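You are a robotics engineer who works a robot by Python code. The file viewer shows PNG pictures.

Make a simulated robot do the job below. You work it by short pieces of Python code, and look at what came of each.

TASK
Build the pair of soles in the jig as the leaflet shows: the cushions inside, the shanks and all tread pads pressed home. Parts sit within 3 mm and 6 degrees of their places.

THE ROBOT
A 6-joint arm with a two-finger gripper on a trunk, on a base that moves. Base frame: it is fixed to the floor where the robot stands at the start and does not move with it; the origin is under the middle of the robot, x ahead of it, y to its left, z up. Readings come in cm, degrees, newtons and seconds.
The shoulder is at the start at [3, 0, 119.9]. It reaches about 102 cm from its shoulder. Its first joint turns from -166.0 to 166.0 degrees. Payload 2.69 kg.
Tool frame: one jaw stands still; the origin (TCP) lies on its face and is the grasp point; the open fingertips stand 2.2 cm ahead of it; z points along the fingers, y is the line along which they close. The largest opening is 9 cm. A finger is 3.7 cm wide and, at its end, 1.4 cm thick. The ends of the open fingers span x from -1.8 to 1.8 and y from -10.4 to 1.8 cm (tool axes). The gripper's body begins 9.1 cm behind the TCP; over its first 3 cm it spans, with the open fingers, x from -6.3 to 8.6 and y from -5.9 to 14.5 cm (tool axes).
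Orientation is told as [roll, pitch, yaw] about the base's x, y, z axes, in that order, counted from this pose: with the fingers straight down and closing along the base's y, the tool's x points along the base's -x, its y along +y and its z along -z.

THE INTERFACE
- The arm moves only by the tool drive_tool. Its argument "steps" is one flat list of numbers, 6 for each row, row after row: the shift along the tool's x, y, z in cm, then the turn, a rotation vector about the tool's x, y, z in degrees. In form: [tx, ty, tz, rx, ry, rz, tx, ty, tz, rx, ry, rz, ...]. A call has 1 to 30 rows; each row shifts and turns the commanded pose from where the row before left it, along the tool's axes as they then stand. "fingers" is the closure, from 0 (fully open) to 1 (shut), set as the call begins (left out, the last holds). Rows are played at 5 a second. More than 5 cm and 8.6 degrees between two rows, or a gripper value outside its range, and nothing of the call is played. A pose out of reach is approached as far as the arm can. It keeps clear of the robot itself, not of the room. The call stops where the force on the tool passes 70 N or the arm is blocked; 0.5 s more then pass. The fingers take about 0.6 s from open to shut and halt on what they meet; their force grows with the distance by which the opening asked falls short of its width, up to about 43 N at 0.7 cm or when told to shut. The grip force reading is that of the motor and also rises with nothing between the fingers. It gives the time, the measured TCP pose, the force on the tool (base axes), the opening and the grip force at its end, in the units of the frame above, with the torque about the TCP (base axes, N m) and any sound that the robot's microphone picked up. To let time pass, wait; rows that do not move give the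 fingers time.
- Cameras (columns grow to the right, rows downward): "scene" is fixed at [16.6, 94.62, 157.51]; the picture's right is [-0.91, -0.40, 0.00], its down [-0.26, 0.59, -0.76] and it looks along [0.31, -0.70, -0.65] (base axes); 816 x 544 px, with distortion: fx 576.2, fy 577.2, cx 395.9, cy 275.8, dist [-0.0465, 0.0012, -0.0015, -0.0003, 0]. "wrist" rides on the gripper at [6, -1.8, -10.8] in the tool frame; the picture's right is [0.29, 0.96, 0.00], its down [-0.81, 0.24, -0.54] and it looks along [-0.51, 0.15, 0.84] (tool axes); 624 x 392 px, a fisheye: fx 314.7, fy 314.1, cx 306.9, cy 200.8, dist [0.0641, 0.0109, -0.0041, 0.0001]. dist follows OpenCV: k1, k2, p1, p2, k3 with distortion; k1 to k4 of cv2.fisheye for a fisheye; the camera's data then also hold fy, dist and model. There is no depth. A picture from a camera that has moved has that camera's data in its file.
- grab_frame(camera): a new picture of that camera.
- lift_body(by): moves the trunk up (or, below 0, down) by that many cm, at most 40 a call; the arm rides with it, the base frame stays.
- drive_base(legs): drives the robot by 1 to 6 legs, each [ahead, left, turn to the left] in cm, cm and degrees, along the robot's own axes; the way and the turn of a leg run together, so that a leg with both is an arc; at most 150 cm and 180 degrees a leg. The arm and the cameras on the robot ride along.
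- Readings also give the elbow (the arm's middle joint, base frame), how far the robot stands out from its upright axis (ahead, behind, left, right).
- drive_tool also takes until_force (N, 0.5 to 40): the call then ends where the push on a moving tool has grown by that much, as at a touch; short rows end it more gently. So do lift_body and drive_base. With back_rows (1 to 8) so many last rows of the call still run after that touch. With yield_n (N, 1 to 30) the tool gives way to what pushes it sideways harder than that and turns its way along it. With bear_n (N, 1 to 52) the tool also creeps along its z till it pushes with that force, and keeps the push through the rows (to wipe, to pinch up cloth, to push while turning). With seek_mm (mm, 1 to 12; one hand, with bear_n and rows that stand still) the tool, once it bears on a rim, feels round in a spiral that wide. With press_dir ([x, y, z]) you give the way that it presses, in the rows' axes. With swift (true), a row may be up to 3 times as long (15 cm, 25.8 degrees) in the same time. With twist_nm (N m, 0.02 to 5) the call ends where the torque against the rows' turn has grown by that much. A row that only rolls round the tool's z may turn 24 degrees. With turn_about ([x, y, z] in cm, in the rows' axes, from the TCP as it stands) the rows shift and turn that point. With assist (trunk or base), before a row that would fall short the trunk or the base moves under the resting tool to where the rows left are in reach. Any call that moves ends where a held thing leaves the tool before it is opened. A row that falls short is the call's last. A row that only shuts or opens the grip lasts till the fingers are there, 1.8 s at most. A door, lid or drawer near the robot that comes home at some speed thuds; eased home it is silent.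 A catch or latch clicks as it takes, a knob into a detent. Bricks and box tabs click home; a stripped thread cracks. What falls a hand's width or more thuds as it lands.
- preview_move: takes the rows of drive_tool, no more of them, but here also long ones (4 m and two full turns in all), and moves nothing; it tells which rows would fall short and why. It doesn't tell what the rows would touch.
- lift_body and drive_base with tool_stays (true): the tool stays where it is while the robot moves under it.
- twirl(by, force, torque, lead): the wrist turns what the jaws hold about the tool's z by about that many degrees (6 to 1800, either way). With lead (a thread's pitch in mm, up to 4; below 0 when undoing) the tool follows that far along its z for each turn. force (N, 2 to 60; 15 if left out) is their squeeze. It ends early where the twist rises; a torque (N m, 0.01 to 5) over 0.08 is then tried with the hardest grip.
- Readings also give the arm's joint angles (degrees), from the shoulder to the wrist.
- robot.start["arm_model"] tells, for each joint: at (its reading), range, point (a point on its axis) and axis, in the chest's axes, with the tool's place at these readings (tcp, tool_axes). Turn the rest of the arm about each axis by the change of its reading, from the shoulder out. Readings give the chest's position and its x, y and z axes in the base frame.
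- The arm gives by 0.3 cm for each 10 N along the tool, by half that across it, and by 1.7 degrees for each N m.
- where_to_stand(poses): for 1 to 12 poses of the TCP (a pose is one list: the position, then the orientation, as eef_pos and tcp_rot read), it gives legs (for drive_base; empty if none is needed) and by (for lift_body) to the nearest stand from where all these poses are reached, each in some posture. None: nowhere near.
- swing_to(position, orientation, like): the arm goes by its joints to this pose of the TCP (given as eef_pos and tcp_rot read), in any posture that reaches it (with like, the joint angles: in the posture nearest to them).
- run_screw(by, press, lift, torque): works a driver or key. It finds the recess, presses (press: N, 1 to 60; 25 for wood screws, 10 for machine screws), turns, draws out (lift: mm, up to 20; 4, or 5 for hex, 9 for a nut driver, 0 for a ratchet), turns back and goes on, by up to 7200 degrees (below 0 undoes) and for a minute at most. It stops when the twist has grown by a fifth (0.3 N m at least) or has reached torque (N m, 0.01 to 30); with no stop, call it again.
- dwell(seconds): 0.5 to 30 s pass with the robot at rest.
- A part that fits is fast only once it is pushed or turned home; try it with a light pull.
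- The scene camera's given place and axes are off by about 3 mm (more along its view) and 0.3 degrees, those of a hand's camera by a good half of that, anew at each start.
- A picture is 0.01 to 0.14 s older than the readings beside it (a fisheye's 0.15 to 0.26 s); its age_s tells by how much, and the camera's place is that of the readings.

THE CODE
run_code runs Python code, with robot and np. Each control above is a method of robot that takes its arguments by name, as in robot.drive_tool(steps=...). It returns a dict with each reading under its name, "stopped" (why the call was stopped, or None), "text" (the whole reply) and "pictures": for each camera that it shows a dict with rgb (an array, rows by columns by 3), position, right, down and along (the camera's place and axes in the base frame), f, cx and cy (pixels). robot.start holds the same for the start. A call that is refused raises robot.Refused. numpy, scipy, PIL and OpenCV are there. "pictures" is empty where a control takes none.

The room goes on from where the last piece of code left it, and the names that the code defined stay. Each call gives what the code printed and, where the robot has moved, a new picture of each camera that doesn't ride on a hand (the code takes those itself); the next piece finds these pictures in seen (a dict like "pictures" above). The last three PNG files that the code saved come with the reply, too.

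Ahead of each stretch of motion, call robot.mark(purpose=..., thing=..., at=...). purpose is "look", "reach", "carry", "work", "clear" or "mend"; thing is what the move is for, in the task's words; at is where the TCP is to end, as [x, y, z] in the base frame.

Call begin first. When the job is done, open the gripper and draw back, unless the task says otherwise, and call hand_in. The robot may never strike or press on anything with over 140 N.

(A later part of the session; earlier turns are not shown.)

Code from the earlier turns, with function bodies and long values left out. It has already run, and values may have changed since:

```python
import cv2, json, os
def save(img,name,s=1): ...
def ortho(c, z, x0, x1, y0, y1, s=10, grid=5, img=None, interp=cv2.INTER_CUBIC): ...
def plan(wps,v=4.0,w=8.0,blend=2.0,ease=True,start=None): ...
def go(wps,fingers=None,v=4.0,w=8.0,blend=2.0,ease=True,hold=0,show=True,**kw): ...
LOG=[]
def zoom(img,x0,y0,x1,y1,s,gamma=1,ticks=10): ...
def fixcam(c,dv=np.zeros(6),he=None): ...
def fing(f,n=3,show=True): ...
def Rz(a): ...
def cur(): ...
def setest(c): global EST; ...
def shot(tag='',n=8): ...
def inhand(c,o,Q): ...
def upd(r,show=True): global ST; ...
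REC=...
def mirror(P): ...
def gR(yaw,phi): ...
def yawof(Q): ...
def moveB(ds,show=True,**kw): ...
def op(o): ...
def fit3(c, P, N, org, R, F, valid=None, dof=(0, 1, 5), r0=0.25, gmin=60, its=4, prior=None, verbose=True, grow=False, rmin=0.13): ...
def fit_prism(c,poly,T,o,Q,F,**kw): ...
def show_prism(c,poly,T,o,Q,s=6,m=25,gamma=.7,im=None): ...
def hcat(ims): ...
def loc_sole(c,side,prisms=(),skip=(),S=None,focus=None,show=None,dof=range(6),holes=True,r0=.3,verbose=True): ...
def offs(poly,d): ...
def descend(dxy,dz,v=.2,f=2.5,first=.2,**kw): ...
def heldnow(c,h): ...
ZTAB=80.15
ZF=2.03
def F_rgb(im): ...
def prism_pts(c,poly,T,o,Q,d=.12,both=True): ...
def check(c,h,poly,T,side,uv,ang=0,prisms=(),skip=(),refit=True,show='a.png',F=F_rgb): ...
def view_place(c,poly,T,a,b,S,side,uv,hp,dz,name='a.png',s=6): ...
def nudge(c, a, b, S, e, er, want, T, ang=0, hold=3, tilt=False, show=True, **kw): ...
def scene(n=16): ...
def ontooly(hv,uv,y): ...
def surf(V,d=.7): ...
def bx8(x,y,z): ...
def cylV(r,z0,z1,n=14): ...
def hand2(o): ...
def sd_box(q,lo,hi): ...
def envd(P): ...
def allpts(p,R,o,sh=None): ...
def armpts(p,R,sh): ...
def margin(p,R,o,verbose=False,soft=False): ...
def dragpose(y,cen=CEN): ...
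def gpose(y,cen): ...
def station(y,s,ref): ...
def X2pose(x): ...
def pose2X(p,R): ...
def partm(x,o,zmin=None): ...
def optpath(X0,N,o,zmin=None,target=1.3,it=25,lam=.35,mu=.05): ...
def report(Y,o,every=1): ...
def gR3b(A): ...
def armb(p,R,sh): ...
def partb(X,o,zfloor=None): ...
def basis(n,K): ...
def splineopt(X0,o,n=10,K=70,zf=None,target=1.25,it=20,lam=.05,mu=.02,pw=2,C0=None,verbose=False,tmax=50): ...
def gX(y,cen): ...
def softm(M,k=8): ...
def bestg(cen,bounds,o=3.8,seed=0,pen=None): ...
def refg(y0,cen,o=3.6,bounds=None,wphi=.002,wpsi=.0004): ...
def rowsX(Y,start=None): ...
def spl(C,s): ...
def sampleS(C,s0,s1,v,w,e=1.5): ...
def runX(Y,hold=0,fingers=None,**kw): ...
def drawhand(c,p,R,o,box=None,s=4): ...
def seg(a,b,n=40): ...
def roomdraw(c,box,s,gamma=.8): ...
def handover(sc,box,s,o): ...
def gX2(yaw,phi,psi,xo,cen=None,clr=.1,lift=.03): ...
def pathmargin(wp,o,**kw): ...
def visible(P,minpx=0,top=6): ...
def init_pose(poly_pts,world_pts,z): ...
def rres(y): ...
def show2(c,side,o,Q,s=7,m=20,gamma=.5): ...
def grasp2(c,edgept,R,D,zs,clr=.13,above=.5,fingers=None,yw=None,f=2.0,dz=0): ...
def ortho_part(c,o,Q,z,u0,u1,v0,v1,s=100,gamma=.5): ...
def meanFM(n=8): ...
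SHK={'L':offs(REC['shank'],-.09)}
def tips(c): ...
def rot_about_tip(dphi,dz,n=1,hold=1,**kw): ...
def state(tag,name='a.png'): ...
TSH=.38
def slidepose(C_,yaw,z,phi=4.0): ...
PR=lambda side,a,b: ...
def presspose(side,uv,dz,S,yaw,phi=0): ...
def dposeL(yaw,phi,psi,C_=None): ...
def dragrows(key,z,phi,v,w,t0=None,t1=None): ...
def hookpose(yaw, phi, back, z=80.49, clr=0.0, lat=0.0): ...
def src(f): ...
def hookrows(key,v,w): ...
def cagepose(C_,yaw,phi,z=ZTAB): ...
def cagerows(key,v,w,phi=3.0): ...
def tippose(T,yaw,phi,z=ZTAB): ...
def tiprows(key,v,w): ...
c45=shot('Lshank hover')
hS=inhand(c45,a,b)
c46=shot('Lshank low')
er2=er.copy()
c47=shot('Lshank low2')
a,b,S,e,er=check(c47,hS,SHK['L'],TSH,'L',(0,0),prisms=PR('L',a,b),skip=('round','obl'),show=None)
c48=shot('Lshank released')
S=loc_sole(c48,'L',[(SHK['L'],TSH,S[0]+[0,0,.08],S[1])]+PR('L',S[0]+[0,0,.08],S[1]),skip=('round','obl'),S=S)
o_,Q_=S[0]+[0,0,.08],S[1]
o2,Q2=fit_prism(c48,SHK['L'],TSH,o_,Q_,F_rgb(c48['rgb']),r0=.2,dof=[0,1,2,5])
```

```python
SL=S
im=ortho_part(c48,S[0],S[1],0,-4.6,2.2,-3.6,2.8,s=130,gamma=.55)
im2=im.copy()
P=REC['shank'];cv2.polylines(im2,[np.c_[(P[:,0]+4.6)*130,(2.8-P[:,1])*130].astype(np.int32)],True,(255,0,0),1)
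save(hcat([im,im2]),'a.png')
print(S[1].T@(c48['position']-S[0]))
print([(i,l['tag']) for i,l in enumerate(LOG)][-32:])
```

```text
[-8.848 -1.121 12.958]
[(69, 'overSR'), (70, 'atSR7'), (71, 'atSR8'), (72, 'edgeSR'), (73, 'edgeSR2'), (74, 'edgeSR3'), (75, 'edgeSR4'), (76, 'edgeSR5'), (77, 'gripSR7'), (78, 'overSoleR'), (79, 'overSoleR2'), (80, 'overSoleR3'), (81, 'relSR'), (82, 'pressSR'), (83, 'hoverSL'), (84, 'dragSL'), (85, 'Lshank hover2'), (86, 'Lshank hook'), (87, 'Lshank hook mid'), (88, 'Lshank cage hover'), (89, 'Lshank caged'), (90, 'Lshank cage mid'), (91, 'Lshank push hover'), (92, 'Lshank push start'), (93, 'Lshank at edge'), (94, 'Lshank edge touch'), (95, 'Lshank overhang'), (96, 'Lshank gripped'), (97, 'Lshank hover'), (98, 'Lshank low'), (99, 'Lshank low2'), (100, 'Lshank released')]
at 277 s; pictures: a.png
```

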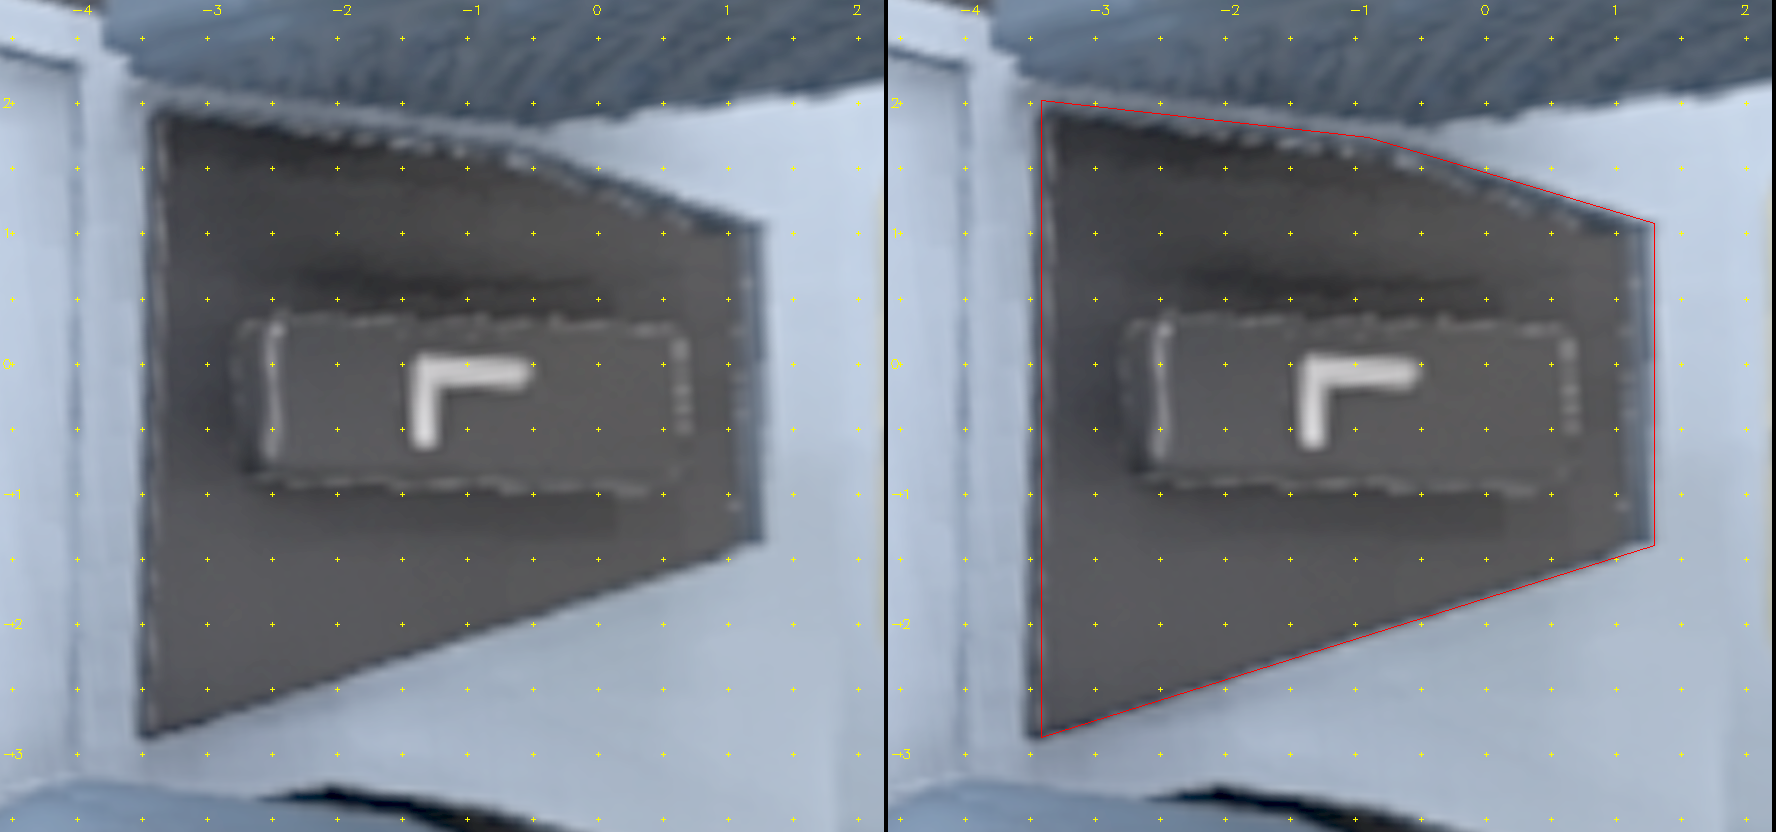

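```python
S=SL;yw=yawof(S[1]);Rp=gR(yw,0)
def tipat(S,u,v,z,R=None):
    R=Rp if R is None else R
    return S[0]+S[1]@[u,v,z]-R@[0,0,ZF]
robot.mark(purpose='mend',thing='L shank',at=[float(x) for x in tipat(S,-4.3,-.55,.55).round(1)])
setest(c48);p0,R0_=cur()
go([(p0+[0,0,.8],R0_),(tipat(S,-5.1,-.55,1.3),Rp),(tipat(S,-5.1,-.55,.6),Rp)],v=1.2,w=4,blend=.3,hold=3)
c49=shot('Lshank nudge');tips(c49)
S=loc_sole(c49,'L',[(SHK['L'],TSH,S[0]+[-.1,0,.3],S[1])]+PR('L',S[0]+[-.1,0,.3],S[1]),skip=('round','obl'),S=S)
print('tip in sole frame',S[1].T@(c49['p']+c49['R']@[0,0,ZF]-S[0]))
save(zoom(c49['rgb'],180,90,420,300,5,.6,0),'a.png')
```

```text
t 279.1 pos [42.86, 22.6, 85.59] rot [0.4, 0.2, -2.8] F [0.6, 0.2, -0.3] M [-0.01, -0.02, -0.01] open 4.94 grip 0.1 | stop: 
    ['mean force: [0.01, -0.03, -0.17]']
[42.82 22.62 85.57 -2.81  0.4  -0.22] ball bottom 83.89 fixed 83.54
fit [47.959 22.938 82.988] [ 0.027 -0.035 -3.042] n 470 / 785 med 0.019 grow 0.0
tip in sole frame [-5.121 -0.581  0.56 ]
at 279 s; pictures: scene, a.png
```

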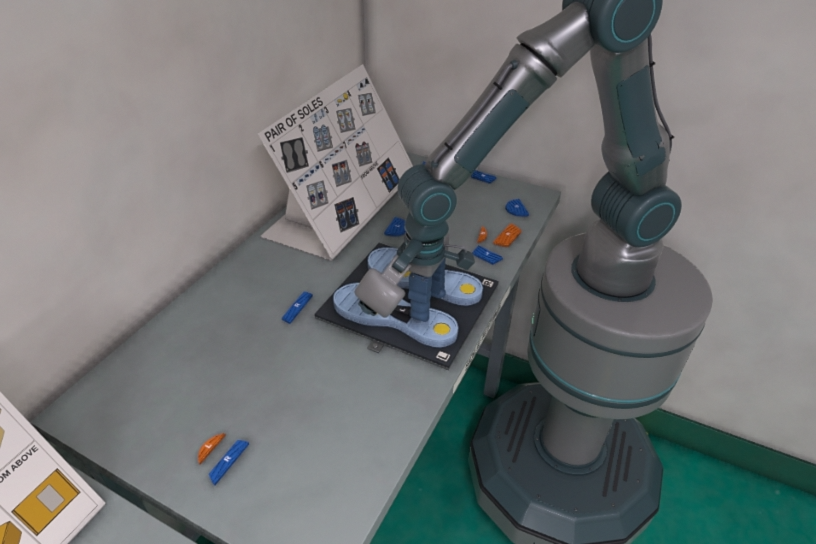

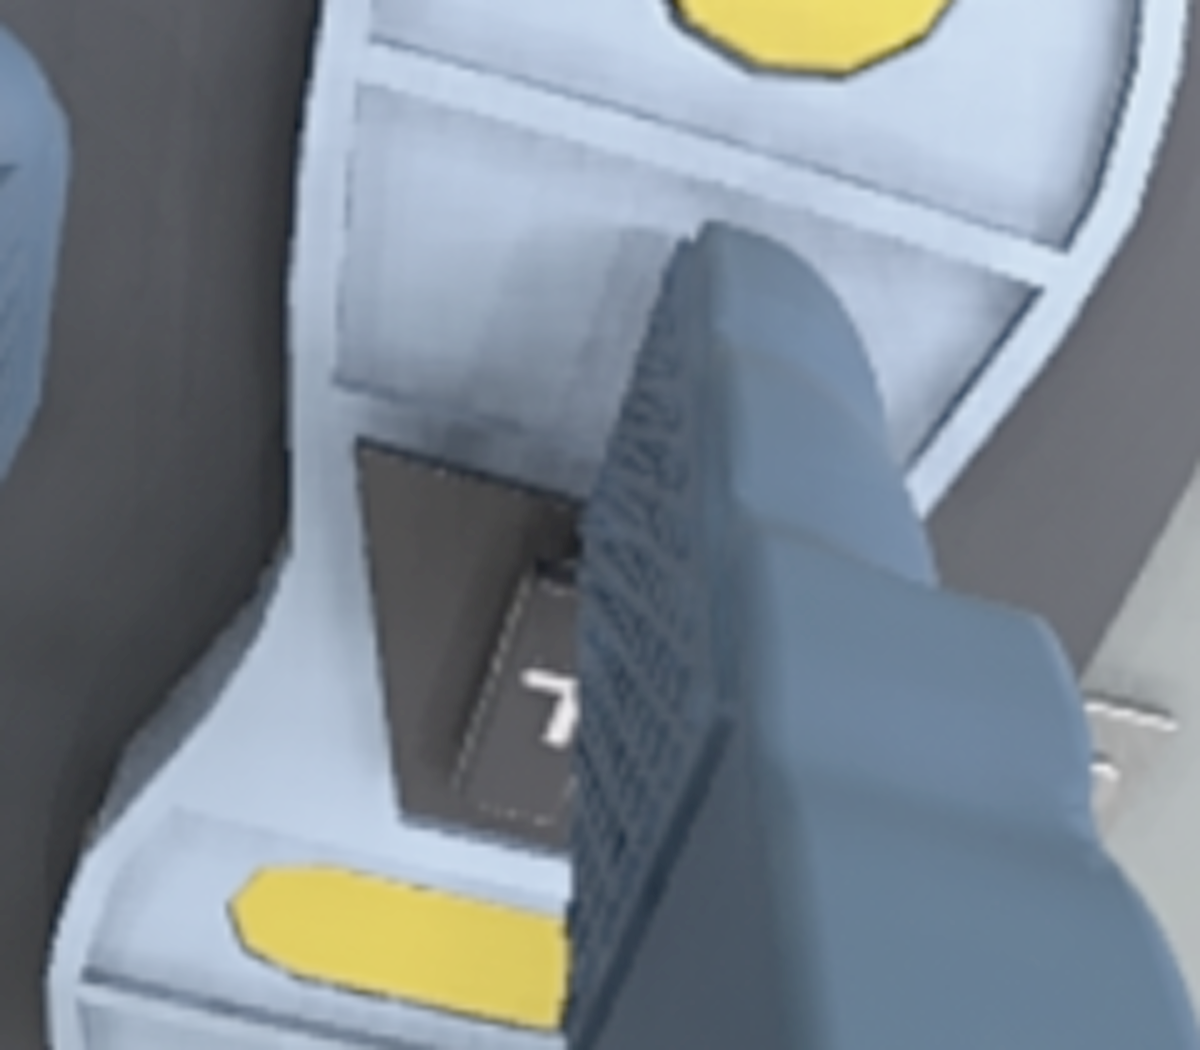

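```python
im=ortho_part(c49,S[0],S[1],0,-4.6,2.2,-3.6,.8,s=130,gamma=.55)
im2=ortho_part(c48,SL[0],SL[1],0,-4.6,2.2,-3.6,.8,s=130,gamma=.55)
save(hcat([im,im2]),'a.png');print(S[1].T@(c49['position']-S[0]))
```

```text
[-11.078  -2.439  13.525]
at 279 s; pictures: a.png
```

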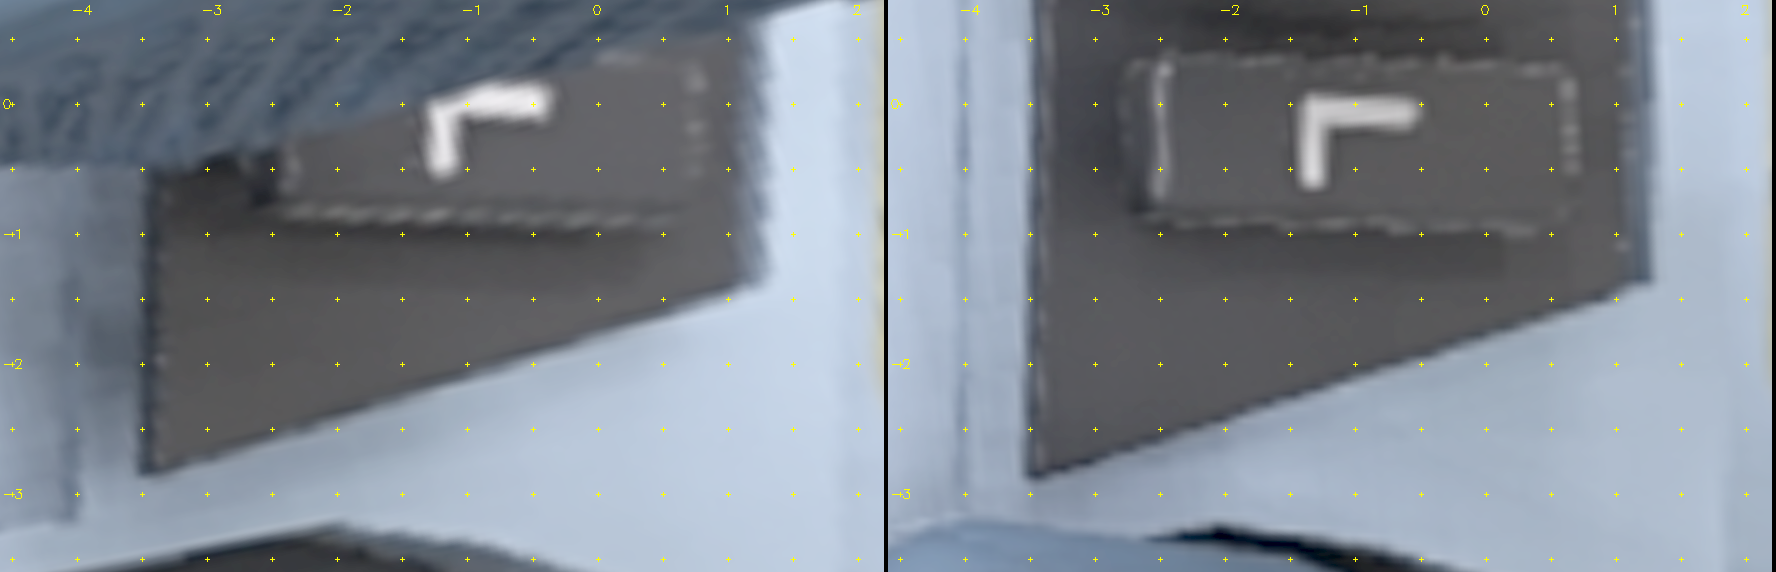

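```python
setest(c49);ue=S[1][:,0]
r=moveB([ue*.3+[0,0,-.04],ue*.25,ue*.2,ue*.12,(0,0,0),(0,0,0),(0,0,0)],until_force=2.0)
c50=shot('Lshank nudged');tips(c50)
S=loc_sole(c50,'L',[(SHK['L'],TSH,S[0]+[-.1,0,.3],S[1])]+PR('L',S[0]+[-.1,0,.3],S[1]),skip=('round','obl'),S=S)
print('tip in sole frame',S[1].T@(c50['p']+c50['R']@[0,0,ZF]-S[0]))
im3=ortho_part(c50,S[0],S[1],0,-4.6,2.2,-3.6,.8,s=130,gamma=.55)
save(hcat([im3,im]),'a.png')
```

```text
t 280.7 pos [43.67, 22.52, 85.57] rot [0.4, 0.2, -2.8] F [-0.7, -0.7, -0.3] M [0.01, -0.01, -0.03] open 4.94 grip 0.0 | stop: 
    ['mean force: [-0.03, -0.14, 0.13]']
[43.7  22.55 85.6  -2.81  0.42 -0.26] ball bottom 83.91 fixed 83.57
fit [47.94  22.937 83.009] [ 0.036 -0.048 -3.01 ] n 441 / 785 med 0.019 grow 0.0
tip in sole frame [-4.225 -0.589  0.56 ]
at 281 s; pictures: scene, a.png
```

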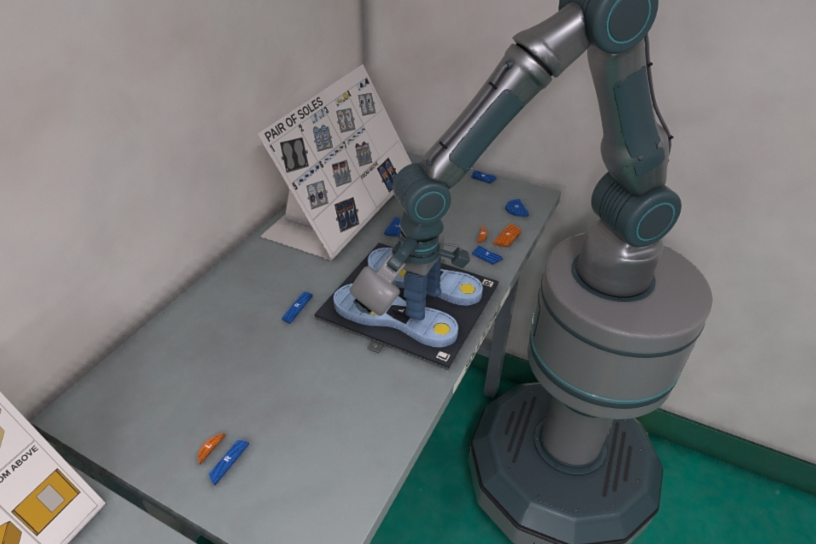

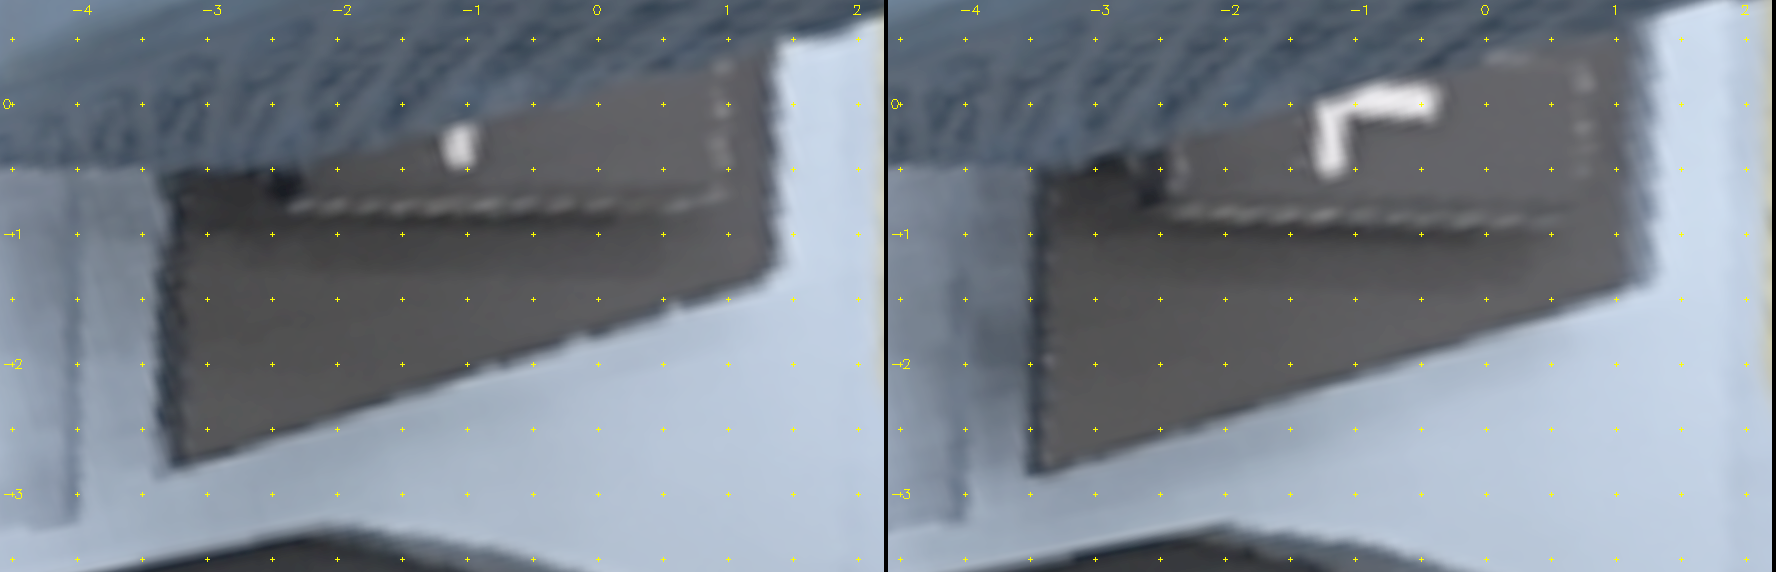

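```python
robot.mark(purpose='work',thing='L shank',at=[float(x) for x in tipat(S,-1.13,-.35,.5).round(1)])
setest(c50);p0,R0_=cur()
rows=plan([(p0+[-.1,0,.7],R0_),(tipat(S,-1.1,-.35,1.25),Rp)],v=1.2,blend=.3)
r=upd(robot.drive_tool(steps=[float(x) for x in rows.ravel()]))
r=descend((0,0),1.0,v=.15,f=3,first=.2)
c51=shot('Lshank touch');tips(c51)
print('tip in sole frame',S[1].T@(c51['p']+c51['R']@[0,0,ZF]-S[0]))
k=fixcam(LOG[82]);print('R shank pressed tip z',(k['p']+k['R']@[0,0,ZF]))
save(ortho_part(c51,S[0],S[1],0,-4.6,2.2,-3.6,.8,s=130,gamma=.55),'a.png')
```

```text
t 282.0 pos [46.82, 22.66, 86.31] rot [-0.1, 0.2, -2.8] F [0.5, 1.1, -0.4] M [0.0, 0.0, 0.0] open 4.94 grip 0.1 | stop: 
t 283.8 pos [46.97, 22.55, 85.73] rot [-0.1, 0.1, -2.8] F [-0.7, -0.7, -0.4] M [0.02, -0.03, 0.0] open 4.94 grip 0.2 | stop: stopped in row 7: the force on the tool changed by as much as was aske
    ['heard: snap']
[46.84 22.6  85.7  -2.79 -0.14 -0.09] ball bottom 84.07 fixed 83.67
tip in sole frame [-1.086 -0.397  0.66 ]
R shank pressed tip z [45.74  10.05  83.534]
at 284 s; pictures: scene, a.png
```

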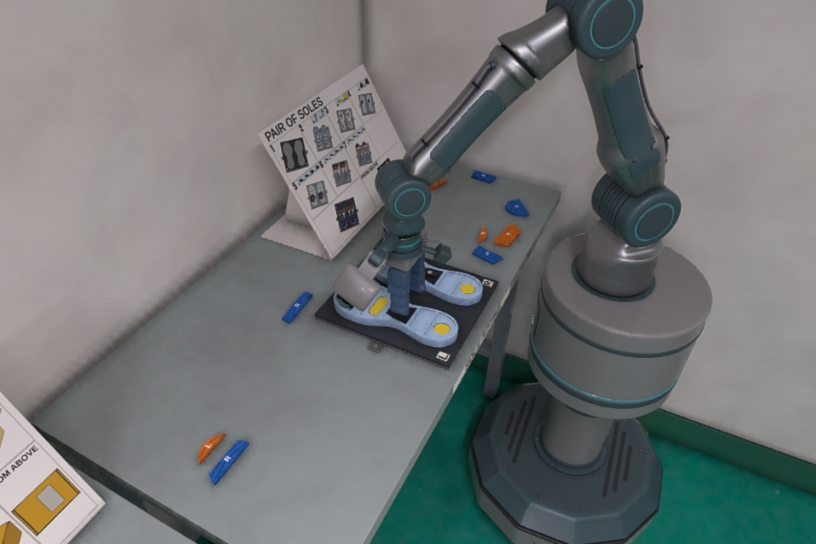

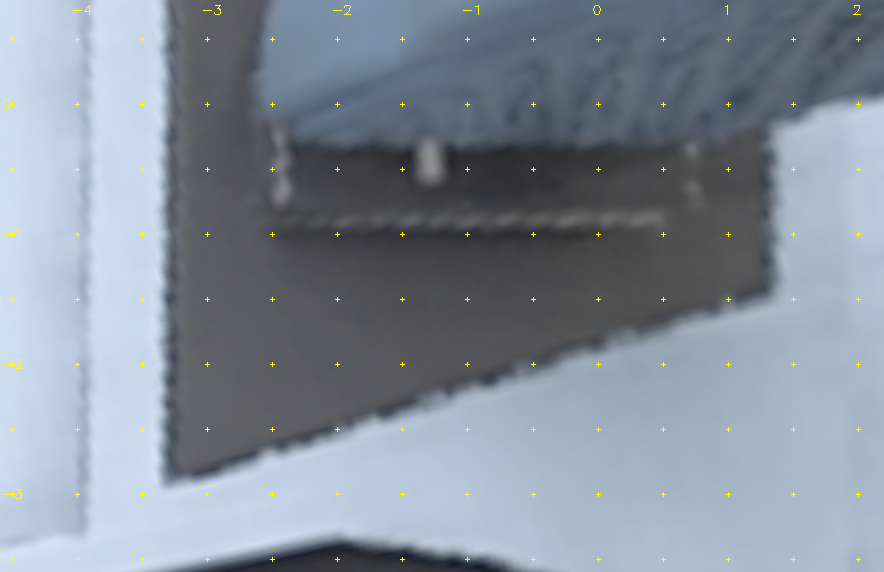

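```python
r=upd(robot.drive_tool(steps=[0.]*(6*6),bear_n=22))
c52=shot('Lshank pressed');tips(c52)
print('tip in sole frame',S[1].T@(c52['p']+c52['R']@[0,0,ZF]-S[0]))
for k in REC: print(k,offs(REC[k],-.09).round(2).tolist())
for nm,P in dict(heelR=(37,-24.5),heelL=(60,-5),hfR=(48.5,-35.3),hfL=(37.5,-3.5),ballR=(35.5,-12),ballL=(60,-25),s1R=(67,27),s1L=(73.5,-35.5),s2L=(61.6,-34.5),s2R=(59.2,60.7),toeR=(41,-10),toeL=(63.3,60)).items(): print(nm,visible([P[0],P[1],81],top=4))
```

```text
t 285.2 pos [46.91, 22.6, 85.54] rot [0.0, -0.3, -3.2] F [-0.5, -3.1, 20.7] M [0.0, 0.09, 0.07] open 4.94 grip 0.1 | stop: 
    ['mean force: [-0.22, -2.31, 17.85]']
[46.85 22.62 85.49 -3.19 -0.05  0.33] ball bottom 83.85 fixed 83.46
tip in sole frame [-1.06  -0.375  0.454]
heel [[-7.42, 2.96], [-7.5, 2.97], [-7.73, 2.99], [-7.95, 3.0], [-8.16, 2.99], [-8.39, 2.97], [-8.63, 2.93], [-8.88, 2.9], [-9.1, 2.86], [-9.31, 2.81], [-9.53, 2.74], [-9.77, 2.66], [-10.01, 2.59], [-10.21, 2.51], [-10.38, 2.41], [-10.55, 2.3], [-10.73, 2.15], [-10.9, 2.0], [-11.06, 1.83], [-11.21, 1.67], [-11.34, 1.5], [-11.46, 1.31], [-11.58, 1.1], [-11.69, 0.9], [-11.77, 0.71], [-11.83, 0.51], [-11.87, 0.28], [-11.89, 0.02], [-11.91, -0.22], [-11.9, -0.46], [-11.87, -0.71], [-11.83, -0.96], [-11.77, -1.19], [-11.7, -1.39], [-11.61, -1.58], [-11.49, -1.78], [-11.37, -1.98], [-11.25, -2.16], [-11.13, -2.31], [-10.99, -2.45], [-10.83, -2.6], [-10.66, -2.74], [-10.5, -2.88], [-10.36, -2.99], [-10.21, -3.07], [-10.03, -3.14], [-9.82, -3.21], [-9.6, -3.29], [-9.4, -3.36], [-9.21, -3.42], [-8.99, -3.46], [-8.75, -3.5], [-8.5, -3.54], [-8.26, -3.57], [-8.03, -3.59], [-7.8, -3.59], [-7.56, -3.58], [-7.42, -3.57]]
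hf [[-4.06, 2.26], [-4.04, 2.25], [-4.29, 2.32], [-4.54, 2.38], [-4.78, 2.44], [-5.03, 2.49], [-5.28, 2.55], [-5.54, 2.61], [-5.8, 2.67], [-6.05, 2.73], [-6.29, 2.79], [-6.52, 2.84], [-6.75, 2.88], [-6.89, 2.89], [-6.89, -3.54], [-6.82, -3.54], [-6.57, -3.52], [-6.33, -3.5], [-6.09, -3.48], [-5.85, -3.45], [-5.6, -3.41], [-5.35, -3.37], [-5.1, -3.34], [-4.87, -3.31], [-4.62, -3.26], [-4.38, -3.21], [-4.13, -3.16], [-4.06, -3.15]]
ball [[5.29, 3.73], [5.34, 3.73], [5.14, 3.7], [4.92, 3.64], [4.65, 3.57], [4.37, 3.52], [4.13, 3.49], [3.9, 3.44], [3.66, 3.38], [3.39, 3.33], [3.15, 3.28], [2.94, 3.22], [2.74, 3.14], [2.53, 3.04], [2.31, 2.93], [2.1, 2.83], [1.94, 2.76], [1.94, -3.97], [1.92, -3.96], [2.13, -4.06], [2.36, -4.15], [2.6, -4.26], [2.85, -4.36], [3.08, -4.45], [3.3, -4.53], [3.54, -4.58], [3.79, -4.63], [4.04, -4.67], [4.27, -4.71], [4.51, -4.73], [4.77, -4.75], [5.02, -4.78], [5.25, -4.8], [5.29, -4.8]]
s1 [[7.76, 3.82], [7.78, 3.81], [7.55, 3.82], [7.3, 3.81], [7.04, 3.81], [6.78, 3.81], [6.53, 3.81], [6.3, 3.81], [6.07, 3.8], [5.84, 3.78], [5.82, 3.77], [5.82, -4.79], [5.95, -4.78], [6.19, -4.76], [6.43, -4.73], [6.68, -4.7], [6.9, -4.67], [7.12, -4.62], [7.37, -4.56], [7.63, -4.5], [7.76, -4.47]]
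s2 [[10.05, 3.18], [9.99, 3.22], [9.79, 3.31], [9.58, 3.4], [9.37, 3.49], [9.16, 3.56], [8.96, 3.63], [8.73, 3.68], [8.49, 3.72], [8.24, 3.76], [8.29, 3.76], [8.29, -4.33], [8.33, -4.31], [8.58, -4.23], [8.81, -4.14], [9.02, -4.06], [9.22, -3.95], [9.44, -3.84], [9.66, -3.74], [9.84, -3.63], [10.03, -3.52], [10.05, -3.5]]
toe [[12.22, 0.33], [12.18, 0.58], [12.16, 0.81], [12.11, 1.02], [12.05, 1.22], [11.97, 1.41], [11.86, 1.59], [11.72, 1.77], [11.57, 1.96], [11.42, 2.14], [11.25, 2.3], [11.09, 2.45], [10.92, 2.58], [10.73, 2.72], [10.55, 2.86], [10.59, 2.83], [10.59, -3.1], [10.61, -3.08], [10.79, -2.93], [10.95, -2.78], [11.11, -2.61], [11.27, -2.41], [11.42, -2.21], [11.56, -2.01], [11.68, -1.8], [11.79, -1.59], [11.89, -1.36], [11.97, -1.15], [12.02, -0.94], [12.06, -0.7], [12.12, -0.45], [12.18, -0.22], [12.22, -0.03], [12.24, 0.14]]
shank [[1.21, 1.01], [-0.92, 1.65], [-3.33, 1.93], [-3.33, -2.75], [1.21, -1.33]]
heelR [(14.0, 72, 'edgeSR', array([466.,  11.])), (15.3, 76, 'edgeSR5', array([480.,  77.])), (15.4, 77, 'gripSR7', array([481.,  76.])), (16.2, 74, 'edgeSR3', array([464.,  61.]))]
heelL [(18.9, 13, 'hoverC1', array([16., 39.])), (19.3, 33, 'gripB', array([141., 297.])), (20.6, 32, 'hoverB', array([138., 272.])), (29.7, 12, 'rimR', array([ 40., 275.]))]
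hfR [(20.6, 46, 'out', array([174.,  73.])), (20.9, 39, 'gap1', array([179.,  48.])), (21.1, 37, 'mouth', array([561., 246.])), (21.1, 38, 'ctx', array([561., 246.]))]
hfL [(16.2, 16, 'gripC1', array([474., 109.])), (16.3, 15, 'touchC1', array([473., 110.])), (16.8, 14, 'preC1', array([464., 104.])), (21.4, 13, 'hoverC1', array([408., 118.]))]
ballR [(24.3, 63, 'gripSR4', array([613., 213.])), (24.8, 62, 'atSR4', array([603., 204.])), (25.2, 61, 'mendSR2', array([596., 197.])), (25.2, 71, 'atSR8', array([597., 196.]))]
ballL [(14.3, 33, 'gripB', array([436.,  22.])), (15.8, 32, 'hoverB', array([403.,  14.])), (20.4, 39, 'gap1', array([437.,  23.])), (21.3, 37, 'mouth', array([316., 267.]))]
s1R [(12.6, 89, 'Lshank caged', array([192.,  34.])), (13.8, 84, 'dragSL', array([574., 140.])), (13.8, 88, 'Lshank cage hover', array([192.,  34.])), (16.3, 10, 'gripR', array([406., 220.]))]
s1L [(14.6, 41, 'gap3', array([314.,  10.])), (19.9, 40, 'gap2', array([302., 231.])), (20.0, 37, 'mouth', array([190.,  24.])), (20.0, 38, 'ctx', array([190.,  24.]))]
s2L [(16.6, 37, 'mouth', array([367., 135.])), (16.6, 38, 'ctx', array([367., 135.])), (19.6, 46, 'out', array([371., 156.])), (20.2, 39, 'gap1', array([358., 158.]))]
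s2R [(43.5, 7, 'overL', array([588., 328.])), (45.9, 100, 'Lshank released', array([575., 268.])), (46.0, 98, 'Lshank low', array([572., 269.])), (46.0, 99, 'Lshank low2', array([573., 270.]))]
toeR [(16.1, 5, 'gripL', array([68., 12.])), (16.8, 4, 'atL', array([80., 12.])), (22.5, 2, 'hoverL', array([141.,  35.])), (22.5, 3, 'hoverL2', array([140.,  34.]))]
toeL [(44.9, 7, 'overL', array([563., 350.])), (47.2, 100, 'Lshank released', array([554., 291.])), (47.3, 99, 'Lshank low2', array([552., 293.])), (47.4, 98, 'Lshank low', array([551., 292.]))]
at 285 s; pictures: scene
```

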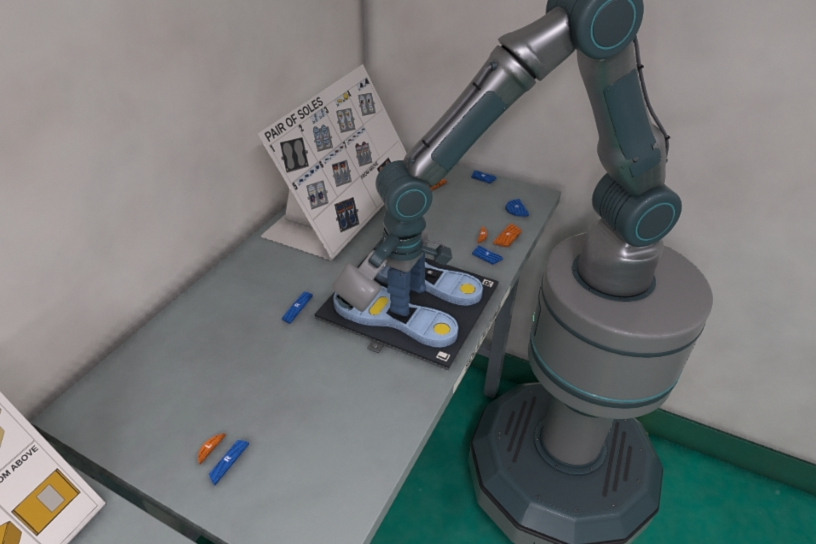

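```python
def clean(P):
    P=np.array(P,float);h=cv2.convexHull(P.astype(np.float32),returnPoints=False).ravel();return P[h]
def padpoly(nm,play=.09):
    R_=REC[nm];P=offs(R_,-play);lo,hi=R_[:,0].min()+play,R_[:,0].max()-play
    P=P.copy();P[:,0]=np.clip(P[:,0],lo,hi)
    keep=[0]
    for i in range(1,len(P)):
        if np.linalg.norm(P[i]-P[keep[-1]])>.12: keep.append(i)
    return P[keep]
PAD={(nm,s):(padpoly(nm) if s=='L' else mirror(padpoly(nm))) for nm in ['heel','hf','ball','s1','s2','toe'] for s in 'LR'}
POS={('heel','R'):(37,-24.5),('heel','L'):(60,-5),('hf','R'):(48.5,-35.3),('hf','L'):(37.5,-3.5),('ball','R'):(35.5,-12),('ball','L'):(60,-25),('s1','R'):(67,27),('s1','L'):(73.5,-35.5),('s2','L'):(61.6,-34.5),('s2','R'):(59.2,60.7),('toe','R'):(41,-10),('toe','L'):(63.3,60)}
BEST={('heel','R'):76,('heel','L'):33,('hf','R'):46,('hf','L'):15,('ball','R'):63,('ball','L'):37,('s1','R'):88,('s1','L'):40,('s2','L'):37,('toe','R'):2}
ims=[]
for k,i in BEST.items():
    x,y=POS[k];im=ortho(fixcam(LOG[i]),81.1,x-6,x+6,y-6,y+6,32,2);im=(255*(im/255.)**.7).astype(np.uint8);cv2.putText(im,str(k),(60,375),0,.7,(255,255,255),2);ims.append(im)
save(np.vstack([np.hstack(ims[:5]),np.hstack(ims[5:])]),'a.png')
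sc=scene(16);save(ortho(sc,81.1,26,82,-45,5,20,5),'b.png')
```

```text
at 285 s; pictures: a.png, b.png
```

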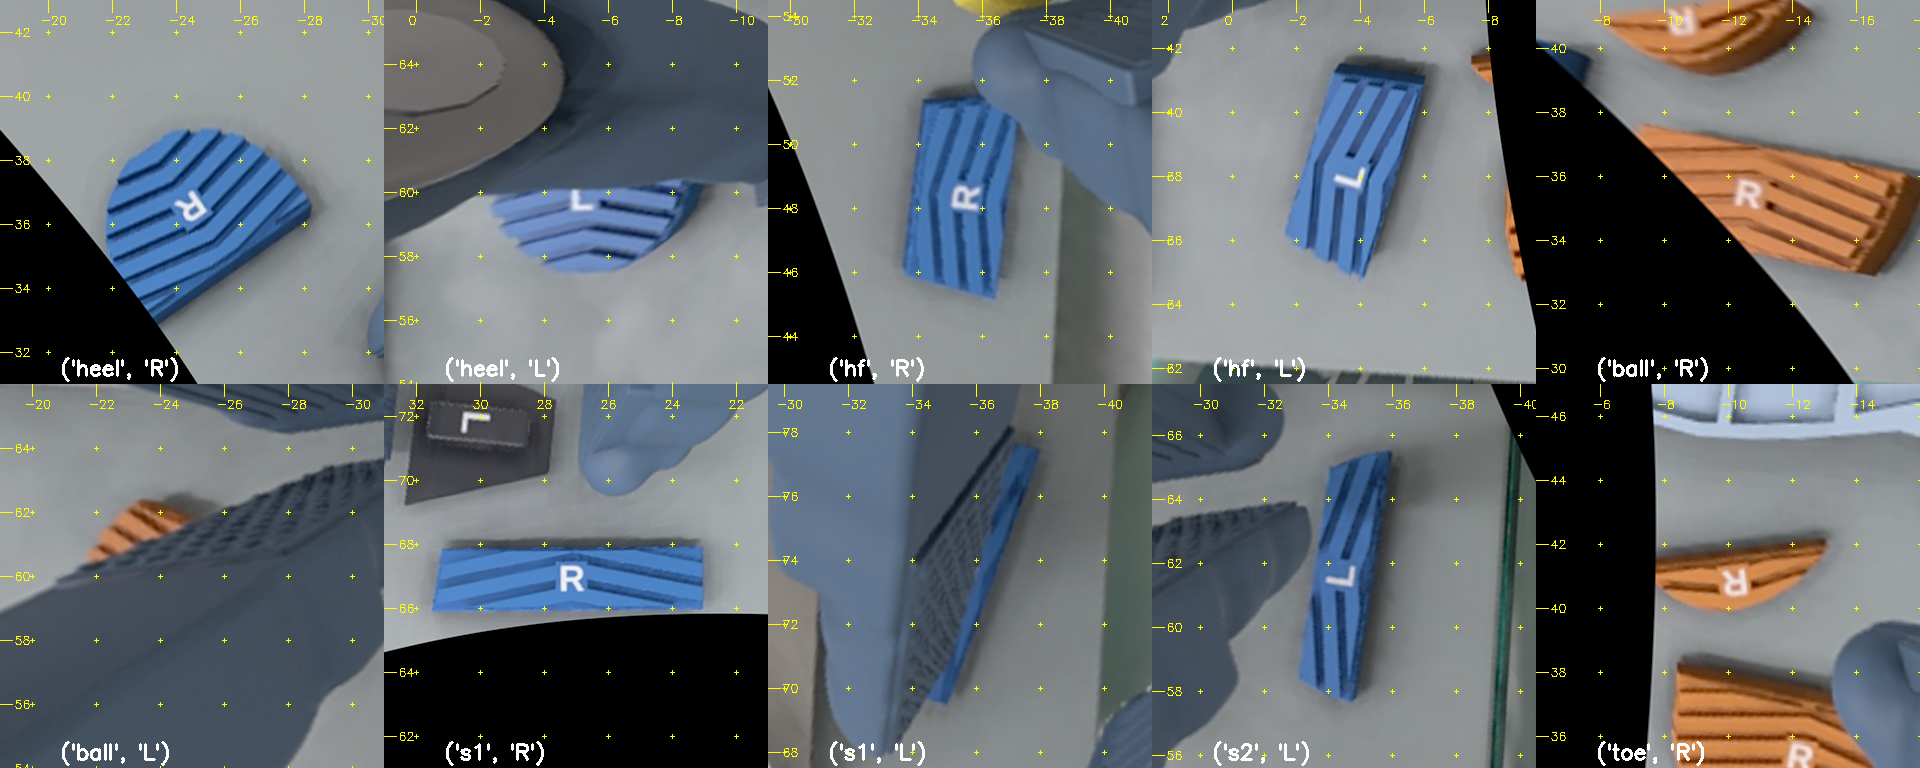

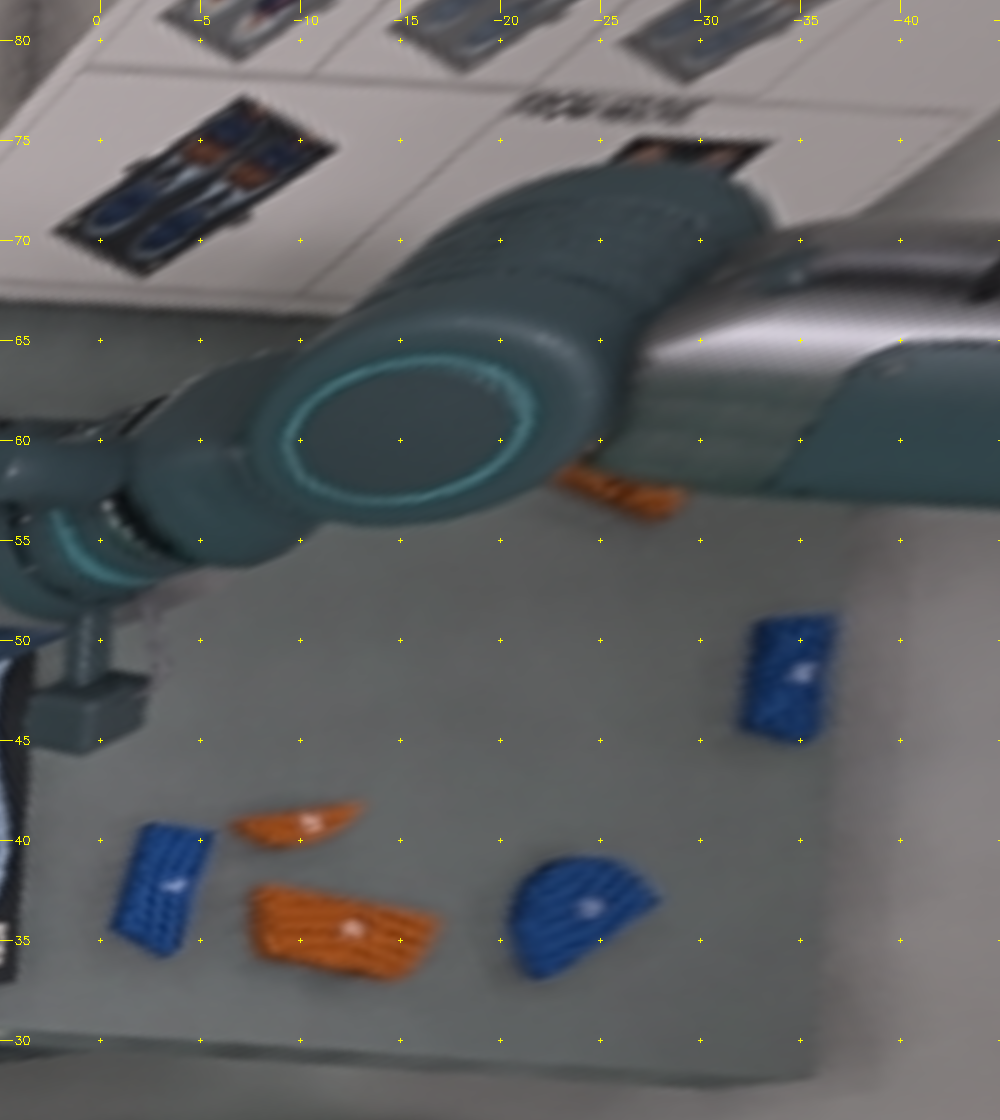

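```python
def F_pad(nm):
    sg=-1 if nm in ('ball','toe') else 1
    return lambda im: sg*150*np.log((im[...,2].astype(np.float32)+25)/(im[...,0].astype(np.float32)+25))
def cenof(P):
    M=cv2.moments(np.array(P,np.float32));return np.array([M['m10']/M['m00'],M['m01']/M['m00']])
TP=1.0
def pad0(k,xy,yaw): 
    Q=Rz(yaw);return np.r_[np.array(xy)-Q[:2,:2]@cenof(PAD[k]),ZTAB+TP-.03],Q
def padcen(k,o,Q): return o+Q@np.r_[cenof(PAD[k]),0]
def fitpad(c,k,o,Q,r0=.5,dof=(0,1,5),T=None,**kw):
    P,N=prism_pts(c,PAD[k],TP if T is None else T,o,Q,both=False)
    # fit about the pad's own centre
    ce=np.r_[cenof(PAD[k]),0];o2,Q2=fit3(c,P-ce,N,o+Q@ce,Q,F_pad(k[0])(c['rgb']),r0=r0,dof=dof,gmin=60,its=5,**kw);return o2-Q2@ce,Q2
PP={}
INI={('heel','R'):((36.3,-24.7),-145),('hf','R'):((48.4,-35.3),85),('hf','L'):((38.1,-3.7),72),('ball','R'):((35.4,-12.6),-10),('s1','R'):((66.9,27.2),0),('s2','L'):((61.6,-34.5),83),('toe','R'):((41,-10.2),190)}
ims=[]
for k,(xy,yw) in INI.items():
    c=fixcam(LOG[BEST[k]]);o,Q=pad0(k,xy,yw);o,Q=fitpad(c,k,o,Q,grow=True);PP[k]=(o,Q)
    im=show_prism(c,PAD[k],TP,o,Q,s=5,m=12);ims.append(im)
print([i.shape for i in ims])
save(hcat(ims[:3]),'a.png');save(hcat([ims[3],ims[5],ims[6]]),'b.png');save(ims[4],'c.png')
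```

```text
fit [ 36.456 -24.468  81.12 ] [   0.       0.    -144.831] n 142 / 162 med 0.012 grow -0.147
fit [ 48.37  -35.541  81.12 ] [ 0.     0.    82.864] n 85 / 99 med 0.013 grow -0.093
fit [37.977 -3.692 81.12 ] [ 0.    0.   73.24] n 139 / 145 med 0.024 grow -0.005
fit [ 35.414 -12.497  81.12 ] [  0.      0.    -10.827] n 131 / 183 med 0.014 grow -0.004
fit [66.903 27.21  81.12 ] [0.    0.    0.447] n 172 / 172 med 0.007 grow 0.003
fit [ 61.632 -34.386  81.12 ] [ 0.     0.    81.599] n 81 / 89 med 0.008 grow -0.084
fit [ 40.792 -10.215  81.12 ] [   0.       0.    -173.659] n 101 / 111 med 0.014 grow -0.142
[(780, 615, 3), (555, 615, 3), (595, 730, 3), (525, 440, 3), (405, 1160, 3), (700, 765, 3), (480, 295, 3)]
at 285 s; pictures: a.png, b.png, c.png
```

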